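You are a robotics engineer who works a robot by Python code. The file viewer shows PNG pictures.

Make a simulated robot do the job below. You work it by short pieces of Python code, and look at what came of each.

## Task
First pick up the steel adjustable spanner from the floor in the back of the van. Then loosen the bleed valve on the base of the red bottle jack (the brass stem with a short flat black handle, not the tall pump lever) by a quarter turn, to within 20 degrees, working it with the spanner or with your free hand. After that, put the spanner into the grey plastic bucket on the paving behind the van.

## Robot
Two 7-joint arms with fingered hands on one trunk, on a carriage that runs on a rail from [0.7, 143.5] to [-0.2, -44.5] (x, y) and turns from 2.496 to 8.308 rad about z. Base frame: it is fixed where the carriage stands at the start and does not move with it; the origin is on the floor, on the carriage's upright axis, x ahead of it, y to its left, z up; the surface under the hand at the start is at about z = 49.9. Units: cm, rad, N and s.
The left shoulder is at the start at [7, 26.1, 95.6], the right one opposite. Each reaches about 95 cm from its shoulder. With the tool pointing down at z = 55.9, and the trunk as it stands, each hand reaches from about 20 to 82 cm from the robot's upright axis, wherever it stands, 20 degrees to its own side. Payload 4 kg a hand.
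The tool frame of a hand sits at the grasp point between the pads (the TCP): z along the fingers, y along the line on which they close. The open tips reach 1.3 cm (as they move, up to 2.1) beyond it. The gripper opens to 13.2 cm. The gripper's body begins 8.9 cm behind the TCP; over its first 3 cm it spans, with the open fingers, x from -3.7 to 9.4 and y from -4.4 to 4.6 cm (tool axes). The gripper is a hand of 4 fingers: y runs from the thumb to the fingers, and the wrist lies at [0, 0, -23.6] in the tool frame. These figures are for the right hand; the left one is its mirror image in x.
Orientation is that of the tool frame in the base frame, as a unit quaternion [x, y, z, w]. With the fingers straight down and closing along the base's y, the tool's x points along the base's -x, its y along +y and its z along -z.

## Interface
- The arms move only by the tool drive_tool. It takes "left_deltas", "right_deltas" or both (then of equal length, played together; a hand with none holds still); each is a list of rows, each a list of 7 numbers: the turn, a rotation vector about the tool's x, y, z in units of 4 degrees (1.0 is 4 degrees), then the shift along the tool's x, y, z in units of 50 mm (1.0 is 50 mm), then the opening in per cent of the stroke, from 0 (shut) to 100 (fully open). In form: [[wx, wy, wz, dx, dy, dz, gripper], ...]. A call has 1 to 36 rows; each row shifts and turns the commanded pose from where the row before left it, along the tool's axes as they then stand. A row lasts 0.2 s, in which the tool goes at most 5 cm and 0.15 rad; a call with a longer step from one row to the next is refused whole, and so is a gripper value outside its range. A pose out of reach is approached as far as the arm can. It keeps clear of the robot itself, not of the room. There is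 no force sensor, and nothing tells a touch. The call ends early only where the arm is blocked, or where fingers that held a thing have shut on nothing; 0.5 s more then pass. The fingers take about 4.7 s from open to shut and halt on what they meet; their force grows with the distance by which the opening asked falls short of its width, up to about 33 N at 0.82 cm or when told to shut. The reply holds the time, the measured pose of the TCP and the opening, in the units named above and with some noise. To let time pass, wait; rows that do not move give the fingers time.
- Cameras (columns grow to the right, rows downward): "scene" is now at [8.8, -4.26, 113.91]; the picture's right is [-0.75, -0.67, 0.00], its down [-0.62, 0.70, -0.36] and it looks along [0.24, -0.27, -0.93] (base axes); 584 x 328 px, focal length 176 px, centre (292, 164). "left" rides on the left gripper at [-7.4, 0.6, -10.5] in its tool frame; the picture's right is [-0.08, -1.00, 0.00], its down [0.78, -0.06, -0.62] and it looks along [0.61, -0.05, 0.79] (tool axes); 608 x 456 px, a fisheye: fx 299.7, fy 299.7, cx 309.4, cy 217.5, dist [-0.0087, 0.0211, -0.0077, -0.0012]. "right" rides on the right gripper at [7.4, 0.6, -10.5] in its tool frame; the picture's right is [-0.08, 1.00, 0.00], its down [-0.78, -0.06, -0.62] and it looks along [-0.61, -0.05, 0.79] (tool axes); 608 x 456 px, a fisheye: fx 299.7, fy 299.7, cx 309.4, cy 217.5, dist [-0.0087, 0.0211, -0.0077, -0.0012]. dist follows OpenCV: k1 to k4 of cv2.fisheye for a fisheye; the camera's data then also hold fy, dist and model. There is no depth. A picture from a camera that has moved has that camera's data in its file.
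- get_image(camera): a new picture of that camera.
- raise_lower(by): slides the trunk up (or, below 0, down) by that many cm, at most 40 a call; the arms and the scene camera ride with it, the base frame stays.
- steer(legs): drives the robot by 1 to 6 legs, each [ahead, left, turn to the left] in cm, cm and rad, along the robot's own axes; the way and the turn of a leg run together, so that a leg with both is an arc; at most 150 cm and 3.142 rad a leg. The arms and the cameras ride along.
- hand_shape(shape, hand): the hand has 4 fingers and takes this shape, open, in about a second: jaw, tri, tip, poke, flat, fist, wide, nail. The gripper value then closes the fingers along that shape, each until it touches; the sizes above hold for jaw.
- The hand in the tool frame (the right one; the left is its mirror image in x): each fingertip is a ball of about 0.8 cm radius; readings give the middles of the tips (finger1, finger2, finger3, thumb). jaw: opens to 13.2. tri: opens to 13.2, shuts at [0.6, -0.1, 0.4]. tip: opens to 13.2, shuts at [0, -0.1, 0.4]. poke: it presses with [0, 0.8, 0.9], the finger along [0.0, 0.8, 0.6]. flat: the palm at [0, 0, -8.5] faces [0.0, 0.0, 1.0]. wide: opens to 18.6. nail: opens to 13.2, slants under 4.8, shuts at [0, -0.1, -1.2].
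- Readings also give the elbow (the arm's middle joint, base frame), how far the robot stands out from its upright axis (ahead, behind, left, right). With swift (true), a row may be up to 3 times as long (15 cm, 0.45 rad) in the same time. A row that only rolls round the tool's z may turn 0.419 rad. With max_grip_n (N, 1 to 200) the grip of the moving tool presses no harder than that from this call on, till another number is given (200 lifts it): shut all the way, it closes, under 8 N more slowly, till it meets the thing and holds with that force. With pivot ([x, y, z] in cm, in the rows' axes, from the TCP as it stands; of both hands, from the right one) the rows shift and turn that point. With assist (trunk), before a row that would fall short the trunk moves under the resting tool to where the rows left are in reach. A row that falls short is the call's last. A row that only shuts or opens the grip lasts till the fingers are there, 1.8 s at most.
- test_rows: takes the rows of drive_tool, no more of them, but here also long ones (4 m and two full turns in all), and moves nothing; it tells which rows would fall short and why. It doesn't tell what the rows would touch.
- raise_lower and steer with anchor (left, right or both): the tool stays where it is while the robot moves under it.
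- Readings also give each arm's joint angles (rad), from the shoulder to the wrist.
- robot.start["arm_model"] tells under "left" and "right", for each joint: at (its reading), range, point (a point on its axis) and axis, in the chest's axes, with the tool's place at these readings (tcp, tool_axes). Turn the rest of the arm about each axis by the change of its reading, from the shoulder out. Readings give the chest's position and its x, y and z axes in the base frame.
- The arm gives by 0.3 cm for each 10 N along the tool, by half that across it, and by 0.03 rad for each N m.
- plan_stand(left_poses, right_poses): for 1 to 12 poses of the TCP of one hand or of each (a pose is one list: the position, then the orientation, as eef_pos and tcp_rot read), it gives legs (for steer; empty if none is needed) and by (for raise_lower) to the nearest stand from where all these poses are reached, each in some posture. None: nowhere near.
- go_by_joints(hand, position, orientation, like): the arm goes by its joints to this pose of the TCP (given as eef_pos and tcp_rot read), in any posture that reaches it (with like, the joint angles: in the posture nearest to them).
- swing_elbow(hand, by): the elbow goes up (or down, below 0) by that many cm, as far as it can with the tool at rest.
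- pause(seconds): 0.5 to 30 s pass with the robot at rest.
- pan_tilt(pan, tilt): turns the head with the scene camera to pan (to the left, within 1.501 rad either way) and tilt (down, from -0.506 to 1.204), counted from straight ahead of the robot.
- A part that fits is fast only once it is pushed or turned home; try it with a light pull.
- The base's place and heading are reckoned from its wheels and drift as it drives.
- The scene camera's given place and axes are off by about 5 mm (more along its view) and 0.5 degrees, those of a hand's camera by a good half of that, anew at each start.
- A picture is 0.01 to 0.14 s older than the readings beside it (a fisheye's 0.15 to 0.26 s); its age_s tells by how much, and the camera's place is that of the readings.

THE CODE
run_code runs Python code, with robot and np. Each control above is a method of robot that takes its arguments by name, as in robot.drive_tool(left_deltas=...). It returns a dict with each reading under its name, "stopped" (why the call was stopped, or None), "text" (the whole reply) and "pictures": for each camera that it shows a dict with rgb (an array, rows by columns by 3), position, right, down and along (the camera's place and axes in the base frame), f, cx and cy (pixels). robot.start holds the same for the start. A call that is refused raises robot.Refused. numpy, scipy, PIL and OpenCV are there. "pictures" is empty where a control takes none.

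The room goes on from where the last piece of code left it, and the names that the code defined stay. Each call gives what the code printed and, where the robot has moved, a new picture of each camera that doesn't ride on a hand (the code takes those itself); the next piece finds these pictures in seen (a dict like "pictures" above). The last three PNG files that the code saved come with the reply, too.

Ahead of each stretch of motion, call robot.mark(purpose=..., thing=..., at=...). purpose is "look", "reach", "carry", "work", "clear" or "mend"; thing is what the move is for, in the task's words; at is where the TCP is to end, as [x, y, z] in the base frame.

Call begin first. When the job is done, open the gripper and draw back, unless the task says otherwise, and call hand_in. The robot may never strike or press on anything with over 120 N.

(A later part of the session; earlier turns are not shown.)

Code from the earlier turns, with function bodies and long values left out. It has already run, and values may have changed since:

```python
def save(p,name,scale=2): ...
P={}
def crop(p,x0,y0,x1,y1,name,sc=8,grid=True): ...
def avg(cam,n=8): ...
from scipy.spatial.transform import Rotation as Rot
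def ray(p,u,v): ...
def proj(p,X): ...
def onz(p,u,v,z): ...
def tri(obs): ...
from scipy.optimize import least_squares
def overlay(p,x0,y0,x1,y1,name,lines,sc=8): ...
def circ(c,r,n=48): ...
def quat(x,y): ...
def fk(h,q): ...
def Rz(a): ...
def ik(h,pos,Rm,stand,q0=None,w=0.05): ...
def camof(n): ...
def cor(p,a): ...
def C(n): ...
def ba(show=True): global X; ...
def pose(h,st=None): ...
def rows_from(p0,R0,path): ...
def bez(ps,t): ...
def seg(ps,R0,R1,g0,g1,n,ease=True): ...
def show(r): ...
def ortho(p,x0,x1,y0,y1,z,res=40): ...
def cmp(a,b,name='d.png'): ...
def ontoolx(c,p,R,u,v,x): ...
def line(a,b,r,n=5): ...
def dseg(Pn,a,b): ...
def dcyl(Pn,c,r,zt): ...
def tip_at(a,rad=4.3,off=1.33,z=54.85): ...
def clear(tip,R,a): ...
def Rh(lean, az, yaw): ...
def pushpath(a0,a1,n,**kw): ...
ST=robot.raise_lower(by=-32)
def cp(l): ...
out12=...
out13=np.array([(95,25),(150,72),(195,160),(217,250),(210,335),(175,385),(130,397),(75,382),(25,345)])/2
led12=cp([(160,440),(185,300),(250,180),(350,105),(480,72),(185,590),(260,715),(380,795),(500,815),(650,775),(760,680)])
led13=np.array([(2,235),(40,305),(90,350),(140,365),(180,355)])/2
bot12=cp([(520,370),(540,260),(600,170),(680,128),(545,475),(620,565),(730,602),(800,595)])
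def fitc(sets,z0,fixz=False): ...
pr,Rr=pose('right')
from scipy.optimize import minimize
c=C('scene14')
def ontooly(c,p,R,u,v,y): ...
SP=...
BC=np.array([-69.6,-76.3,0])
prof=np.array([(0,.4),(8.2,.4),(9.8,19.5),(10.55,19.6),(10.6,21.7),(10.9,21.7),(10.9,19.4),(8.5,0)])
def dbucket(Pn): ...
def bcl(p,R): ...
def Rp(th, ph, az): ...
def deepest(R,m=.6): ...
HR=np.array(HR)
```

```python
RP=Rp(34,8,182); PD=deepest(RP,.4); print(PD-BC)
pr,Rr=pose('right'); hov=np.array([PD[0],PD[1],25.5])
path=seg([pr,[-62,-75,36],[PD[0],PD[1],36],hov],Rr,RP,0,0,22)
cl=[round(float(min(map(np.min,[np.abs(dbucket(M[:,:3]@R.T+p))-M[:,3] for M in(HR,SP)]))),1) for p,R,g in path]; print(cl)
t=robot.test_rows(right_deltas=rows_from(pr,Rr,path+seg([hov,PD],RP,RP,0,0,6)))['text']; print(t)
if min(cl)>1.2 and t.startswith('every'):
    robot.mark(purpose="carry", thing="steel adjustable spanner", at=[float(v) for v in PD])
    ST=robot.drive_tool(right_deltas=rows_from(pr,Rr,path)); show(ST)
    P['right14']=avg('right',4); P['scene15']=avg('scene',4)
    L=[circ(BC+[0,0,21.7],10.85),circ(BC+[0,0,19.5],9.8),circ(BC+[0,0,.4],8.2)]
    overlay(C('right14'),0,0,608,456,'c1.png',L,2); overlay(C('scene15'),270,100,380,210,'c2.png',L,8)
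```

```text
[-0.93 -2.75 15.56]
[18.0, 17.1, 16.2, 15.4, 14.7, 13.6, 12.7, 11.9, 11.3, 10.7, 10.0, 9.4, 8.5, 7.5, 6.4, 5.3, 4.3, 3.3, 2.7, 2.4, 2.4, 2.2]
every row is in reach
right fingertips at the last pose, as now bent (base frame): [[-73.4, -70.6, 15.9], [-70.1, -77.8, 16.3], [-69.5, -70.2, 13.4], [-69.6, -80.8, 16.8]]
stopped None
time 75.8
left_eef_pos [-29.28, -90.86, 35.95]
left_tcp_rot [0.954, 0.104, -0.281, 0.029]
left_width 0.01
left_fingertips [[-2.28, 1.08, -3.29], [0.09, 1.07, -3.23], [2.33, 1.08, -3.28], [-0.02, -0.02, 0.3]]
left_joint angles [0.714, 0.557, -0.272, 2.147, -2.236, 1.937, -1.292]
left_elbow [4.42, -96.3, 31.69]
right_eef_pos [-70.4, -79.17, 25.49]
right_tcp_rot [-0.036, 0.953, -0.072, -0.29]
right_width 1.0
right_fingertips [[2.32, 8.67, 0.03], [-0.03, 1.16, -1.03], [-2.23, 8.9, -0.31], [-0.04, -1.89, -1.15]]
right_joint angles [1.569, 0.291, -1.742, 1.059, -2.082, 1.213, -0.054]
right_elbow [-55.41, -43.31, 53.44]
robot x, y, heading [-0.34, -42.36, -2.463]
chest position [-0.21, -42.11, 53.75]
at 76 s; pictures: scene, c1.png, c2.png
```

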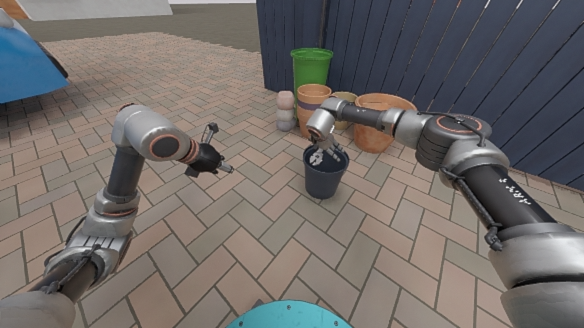

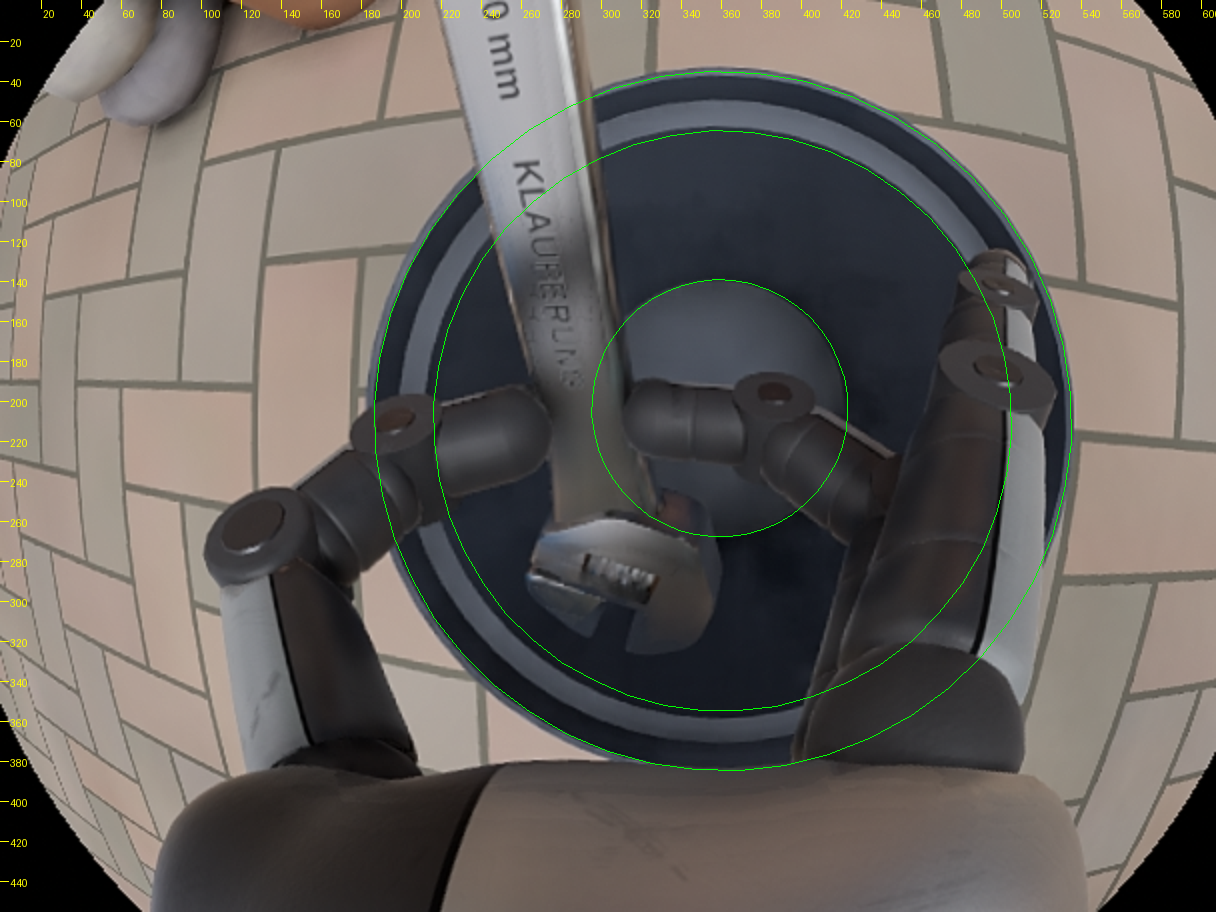

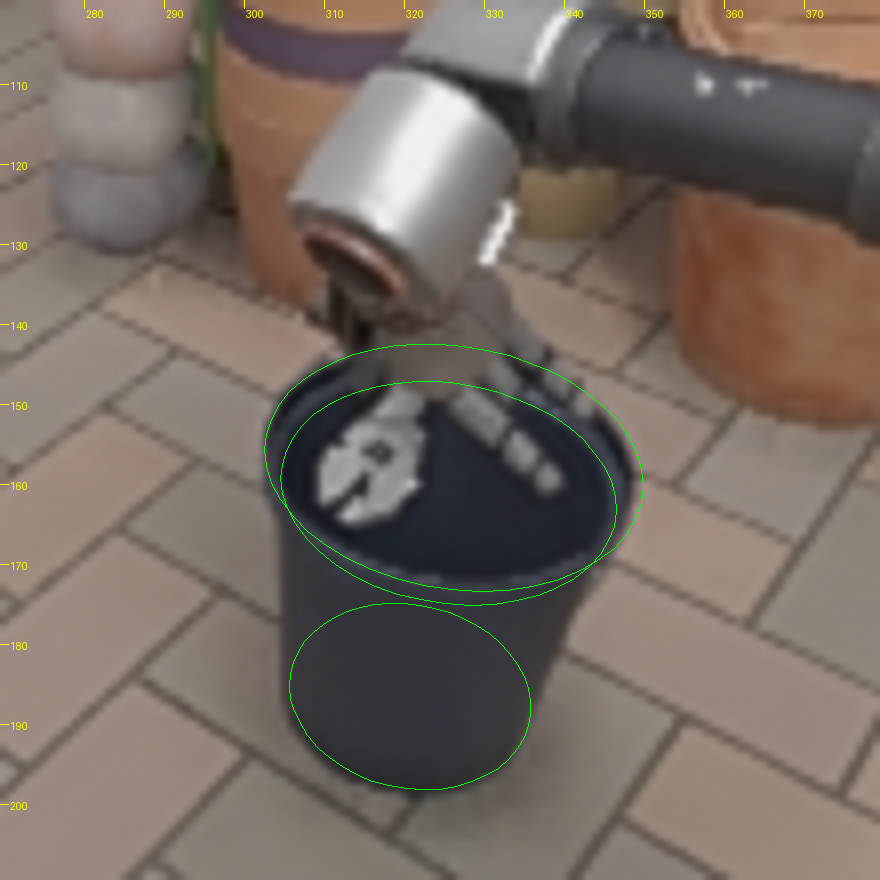

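```python
pr,Rr=pose('right'); tg=PD+[0.05,0,0.3]
path=seg([pr,tg],Rr,RP,0,0,8)
print([(round(bcl(p,R)[0].min(),1),round(bcl(p,R)[1].min(),1)) for p,R,g in path])
ST=robot.drive_tool(right_deltas=rows_from(pr,Rr,path)); show(ST)
P['right15']=avg('right',4); P['scene16']=avg('scene',4)
overlay(C('right15'),0,0,608,456,'c1.png',L,2); overlay(C('scene16'),270,100,380,210,'c2.png',L,8)
```

```text
[(np.float64(2.5), np.float64(1.7)), (np.float64(2.1), np.float64(1.5)), (np.float64(1.6), np.float64(1.4)), (np.float64(1.2), np.float64(1.3)), (np.float64(0.9), np.float64(1.2)), (np.float64(0.6), np.float64(1.1)), (np.float64(0.5), np.float64(1.0)), (np.float64(0.4), np.float64(0.4))]
stopped None
time 77.7
left_eef_pos [-29.29, -90.86, 35.95]
left_tcp_rot [0.954, 0.104, -0.281, 0.029]
left_width 0.01
left_fingertips [[-2.28, 1.08, -3.29], [0.09, 1.07, -3.23], [2.33, 1.08, -3.28], [-0.02, -0.02, 0.3]]
left_joint angles [0.714, 0.557, -0.272, 2.147, -2.236, 1.937, -1.292]
left_elbow [4.42, -96.3, 31.69]
right_eef_pos [-70.51, -79.0, 15.9]
right_tcp_rot [-0.036, 0.953, -0.072, -0.29]
right_width 1.0
right_fingertips [[2.32, 8.67, 0.03], [-0.03, 1.16, -1.03], [-2.23, 8.9, -0.31], [-0.04, -1.89, -1.15]]
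right_joint angles [1.426, 0.241, -1.775, 0.941, -2.162, 1.084, -0.019]
right_elbow [-54.22, -44.52, 47.74]
robot x, y, heading [-0.34, -42.36, -2.463]
chest position [-0.22, -42.11, 53.74]
at 78 s; pictures: scene, c1.png, c2.png
```

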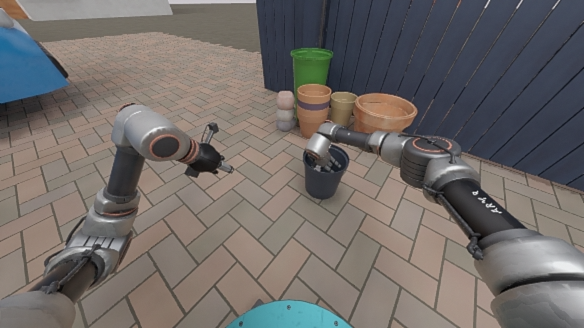

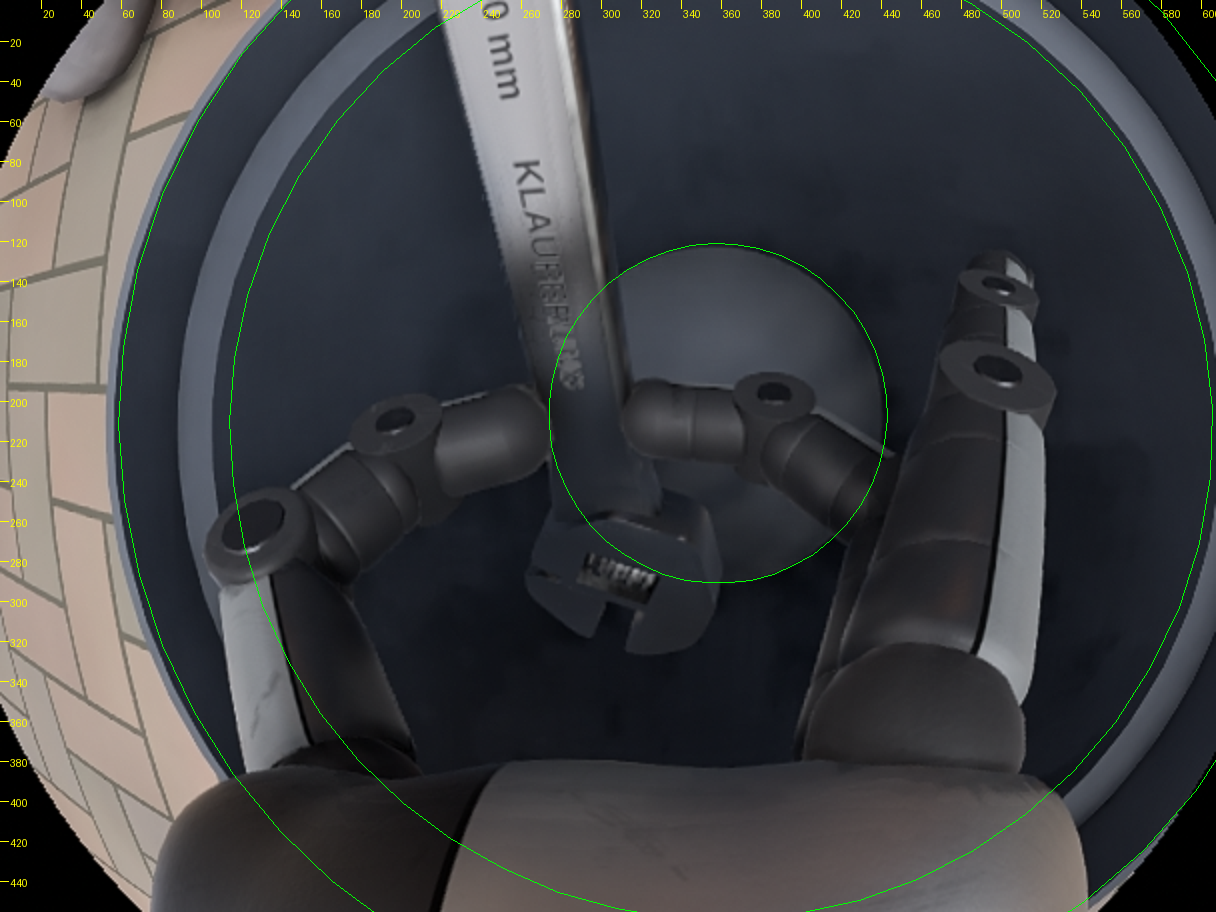

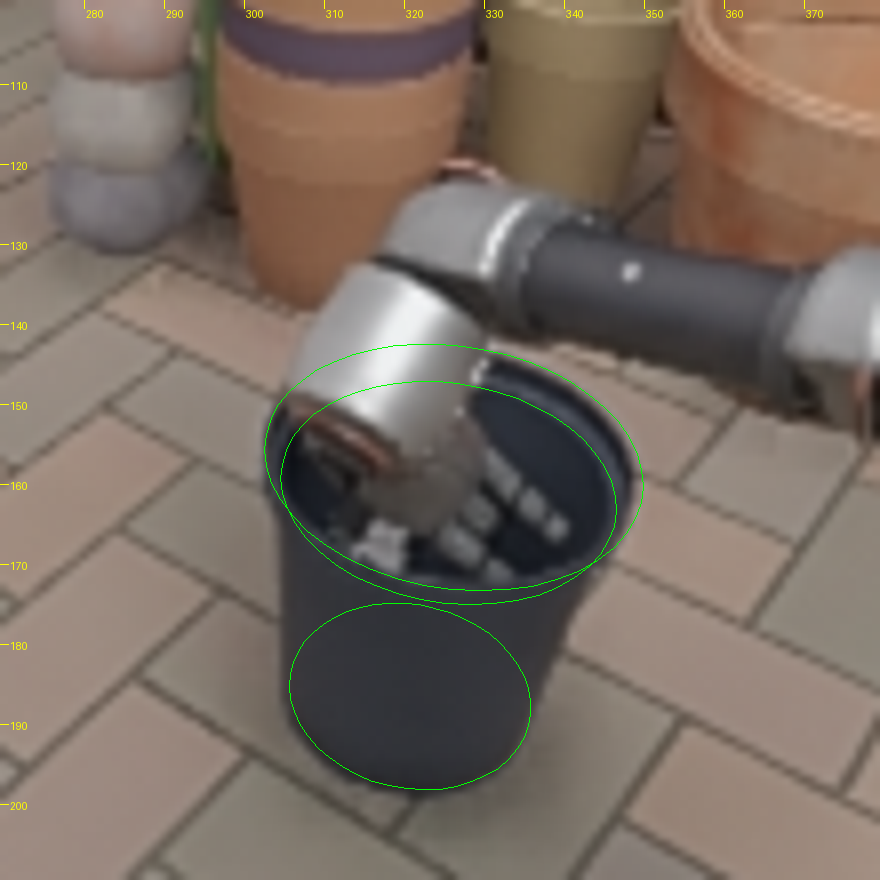

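```python
ST=robot.drive_tool(right_deltas=[[0,0,0,0,0,0,0]]*4,max_grip_n=3.5); print(ST['stopped'],ST['right_fingertips'],ST['right_width'])
def gam(p,g=0.6):
    q=dict(p); q['rgb']=(255*(p['rgb']/255.)**g).astype(np.uint8); return q
P['right16']=avg('right',2); overlay(gam(C('right16')),0,0,608,456,'c1.png',L,2)
```

```text
None [[2.33, 8.8, -0.1], [-0.13, 1.32, -0.9], [-2.31, 8.98, -0.37], [-0.04, -1.89, -1.15]] 1.14
at 79 s; pictures: scene, c1.png
```

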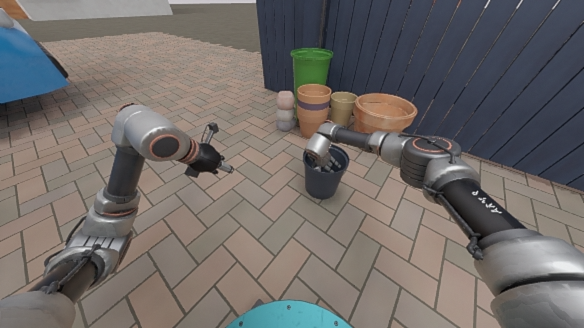

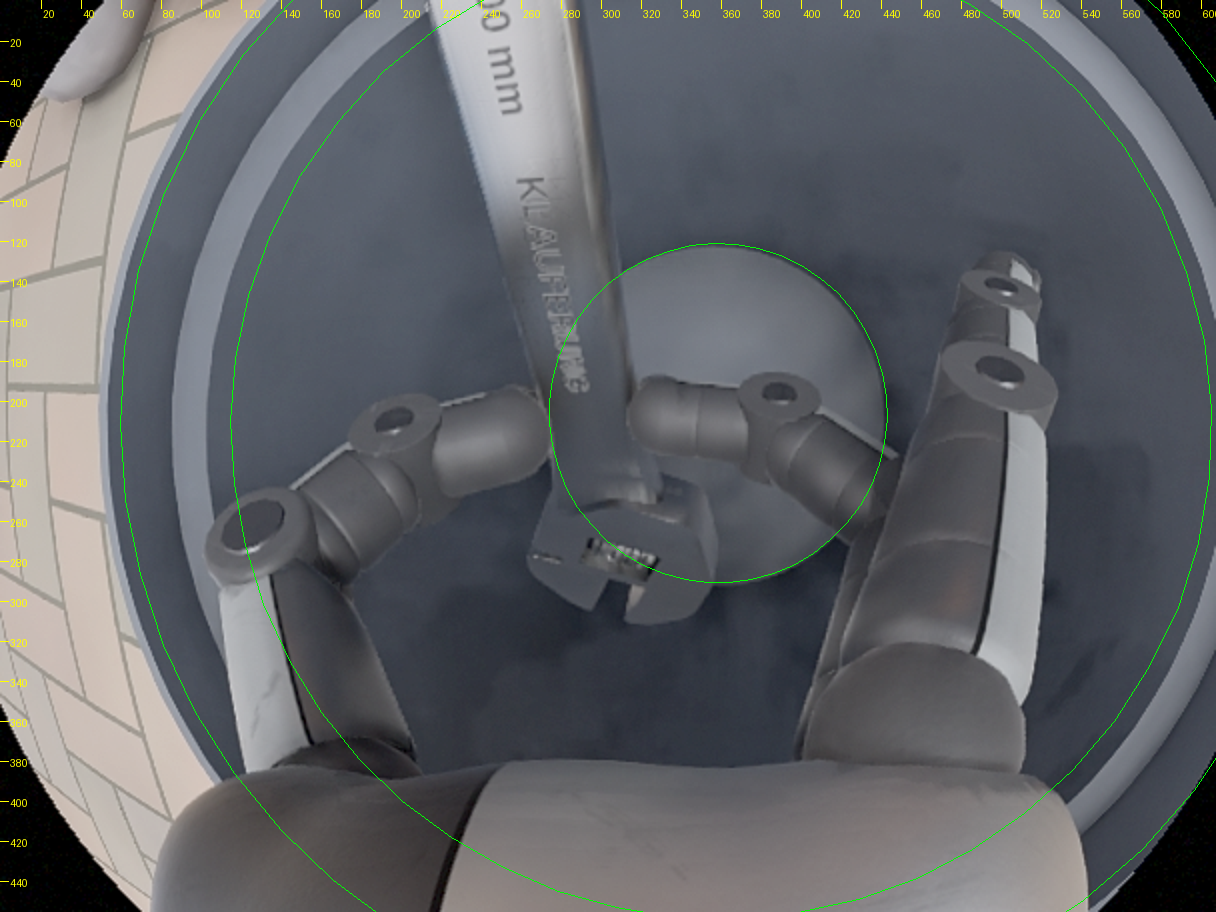

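```python
ST=robot.drive_tool(right_deltas=[[0,0,0,0,0,0,0]]*4,max_grip_n=3); print(ST['stopped'],ST['right_fingertips'],ST['right_width'],ST['right_eef_pos'])
P['right17']=avg('right',2); overlay(gam(C('right17')),0,0,608,456,'c1.png',L,2)
```

```text
stopped in row 4 (right hand): the held thing left the tool; the commanded pose is now the measured one [[2.26, 9.86, -0.88], [0.03, 0.51, -1.12], [-2.31, 10.22, -1.17], [0.0, -1.21, -1.21]] 0.0 [-70.5, -79.03, 15.91]
at 80 s; pictures: scene, c1.png
```

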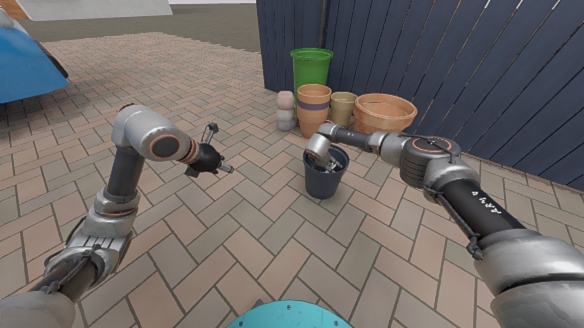

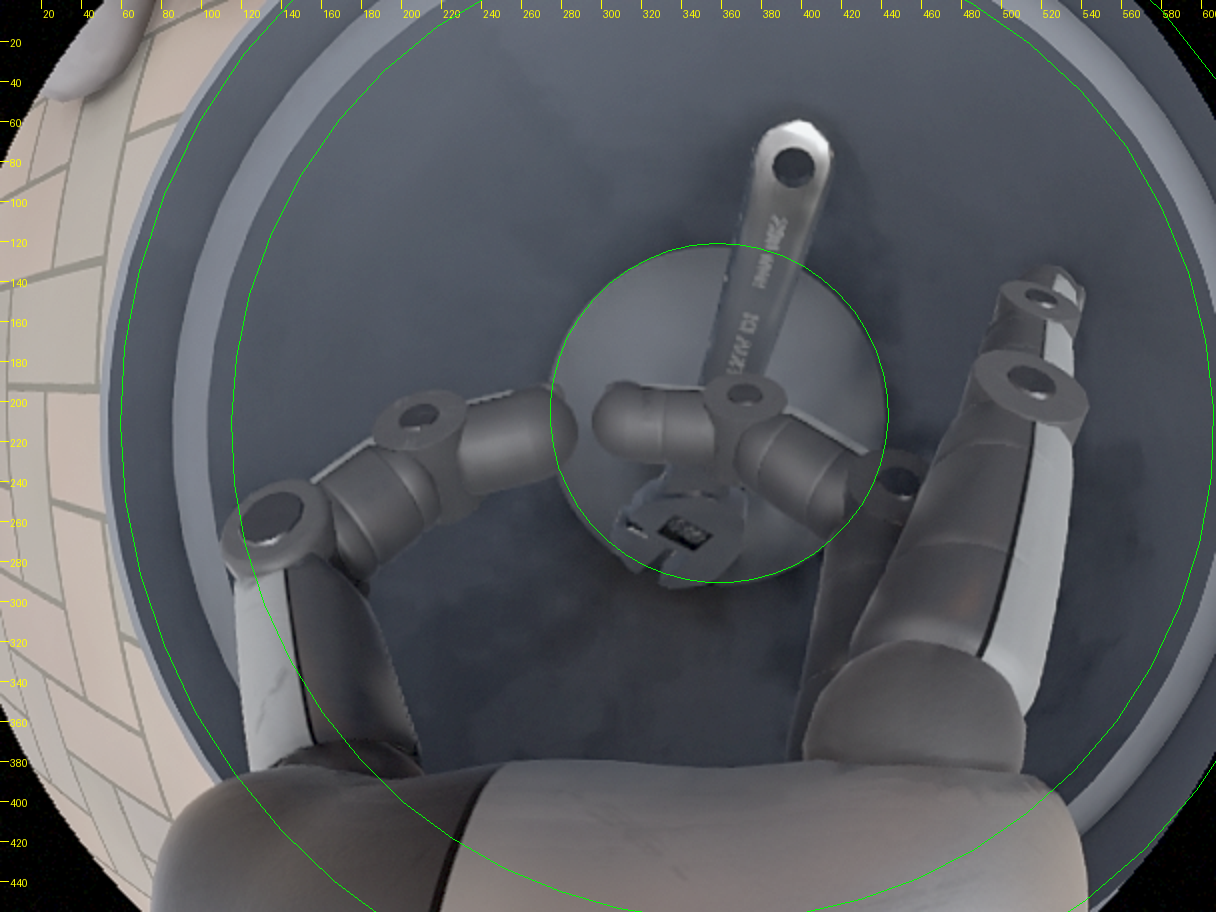

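```python
pr,Rr=pose('right'); up=pr+[0,0,12.5]; end=np.array([-55,-70,41.])
path=seg([pr,up],Rr,Rr,4,20,6,ease=False)+seg([up,up+[0,0,10],end],Rr,Rr,22,100,14,ease=False)
rows=rows_from(pr,Rr,path); t=robot.test_rows(right_deltas=rows)['text']; print(t)
robot.mark(purpose="clear", thing="steel adjustable spanner", at=[-55,-70,41])
ST=robot.drive_tool(right_deltas=rows,max_grip_n=200); show(ST)
P['right18']=avg('right',3); P['scene17']=avg('scene',4)
overlay(gam(C('right18'),.75),0,0,608,456,'c1.png',L,2); overlay(C('scene17'),270,100,380,210,'c2.png',L,8)
```

```text
every row is in reach
right fingertips at the last pose, as now bent (base frame): [[-57.5, -60.1, 41.8], [-54.5, -69.3, 41.8], [-53.6, -59.6, 39.5], [-54.2, -70.9, 42.1]]
stopped None
time 84.9
left_eef_pos [-29.28, -90.86, 35.95]
left_tcp_rot [0.954, 0.104, -0.281, 0.029]
left_width 0.01
left_fingertips [[-2.28, 1.08, -3.29], [0.09, 1.07, -3.23], [2.33, 1.08, -3.28], [-0.02, -0.02, 0.3]]
left_joint angles [0.712, 0.557, -0.272, 2.147, -2.238, 1.936, -1.292]
left_elbow [4.63, -96.32, 31.32]
right_eef_pos [-55.07, -69.96, 40.92]
right_tcp_rot [-0.036, 0.953, -0.073, -0.291]
right_width 13.12
right_fingertips [[2.25, 9.97, -1.02], [0.01, 7.38, 0.5], [-2.3, 10.26, -1.18], [-0.08, -7.52, 0.43]]
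right_joint angles [1.855, 0.463, -1.656, 1.756, -1.92, 1.628, 0.3]
right_elbow [-56.53, -36.49, 63.43]
robot x, y, heading [-0.34, -42.36, -2.463]
chest position [-0.23, -42.17, 53.92]
at 85 s; pictures: scene, c1.png, c2.png
```

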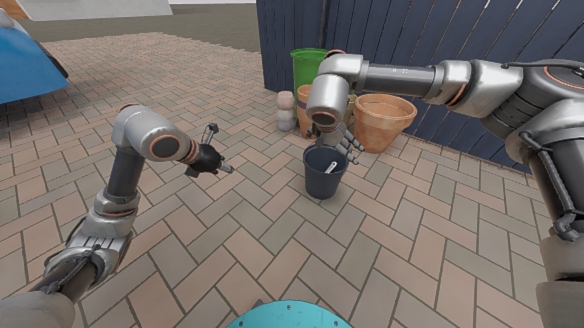

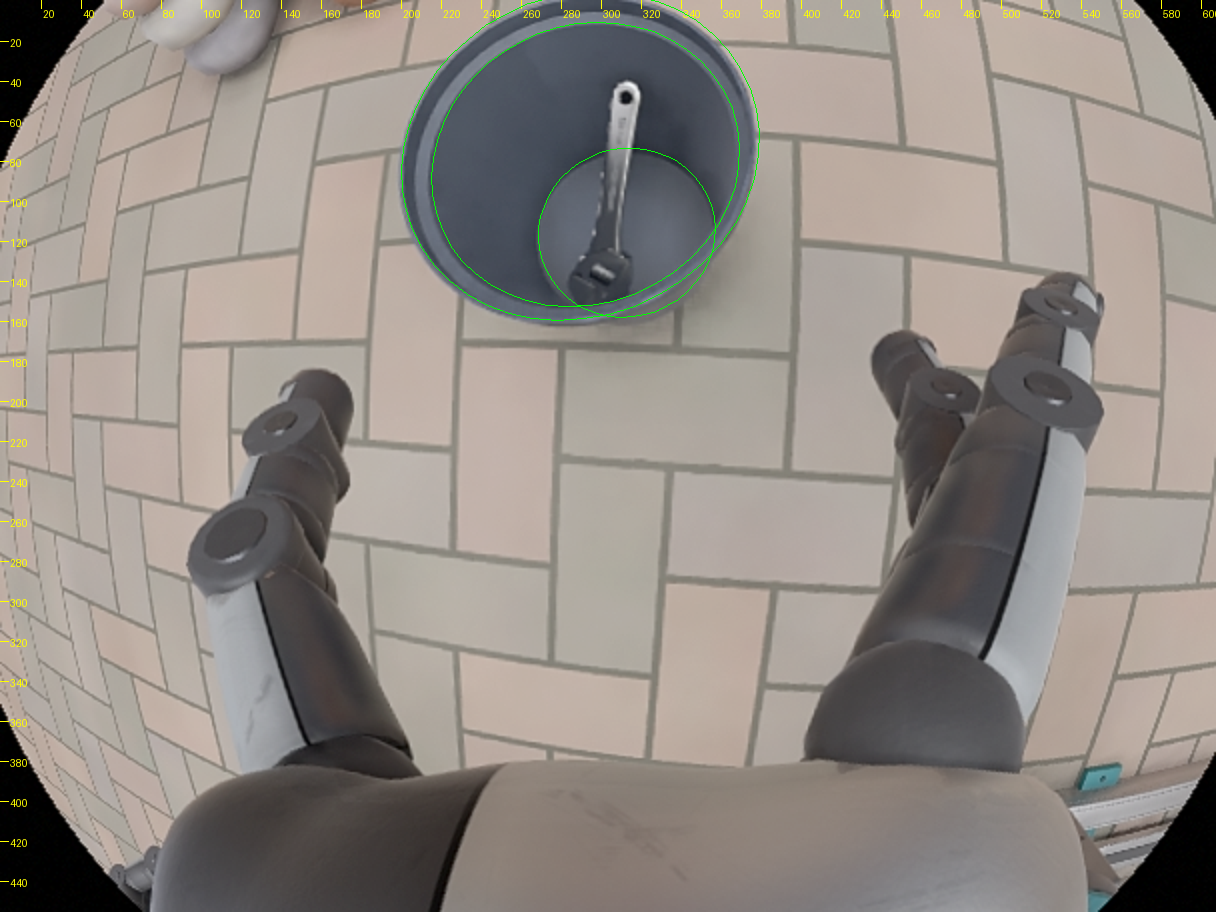

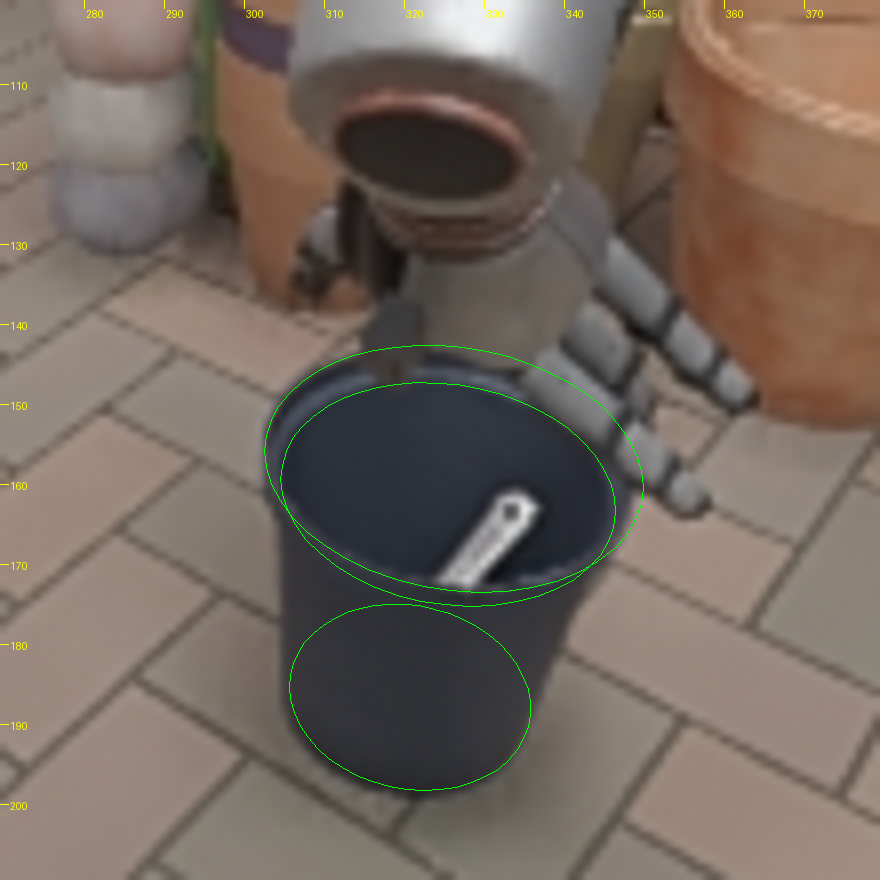

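```python
robot.mark(purpose="clear", thing="bleed valve handle", at=[-29.3,-90.9,36])
ST=robot.hand_shape(shape='jaw',hand='left'); print(ST['stopped'],ST['left_width'],ST['right_width'])
save(robot.get_image(camera='right')['pictures']['right'],'end.png',1)
```

```text
None 13.12 13.2
at 86 s; pictures: scene, end.png
```

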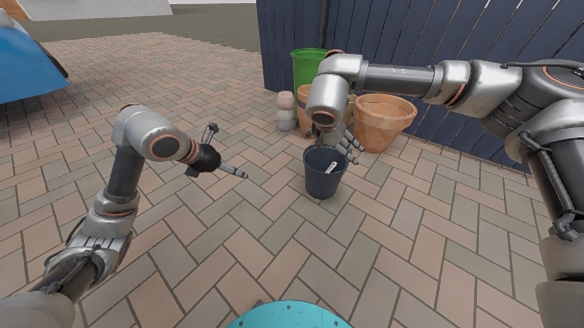

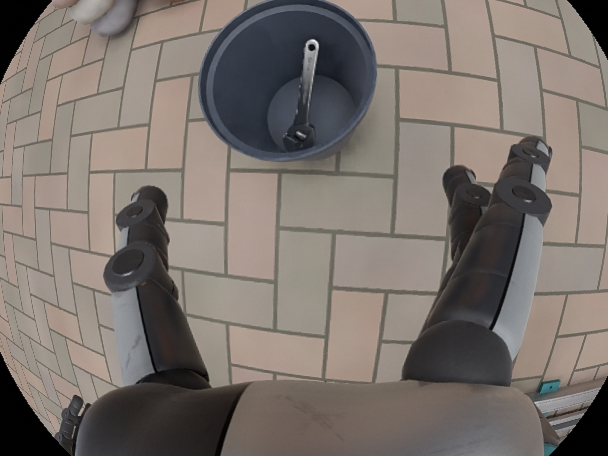

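Request:
hand_in()

```text
Handed in.
```

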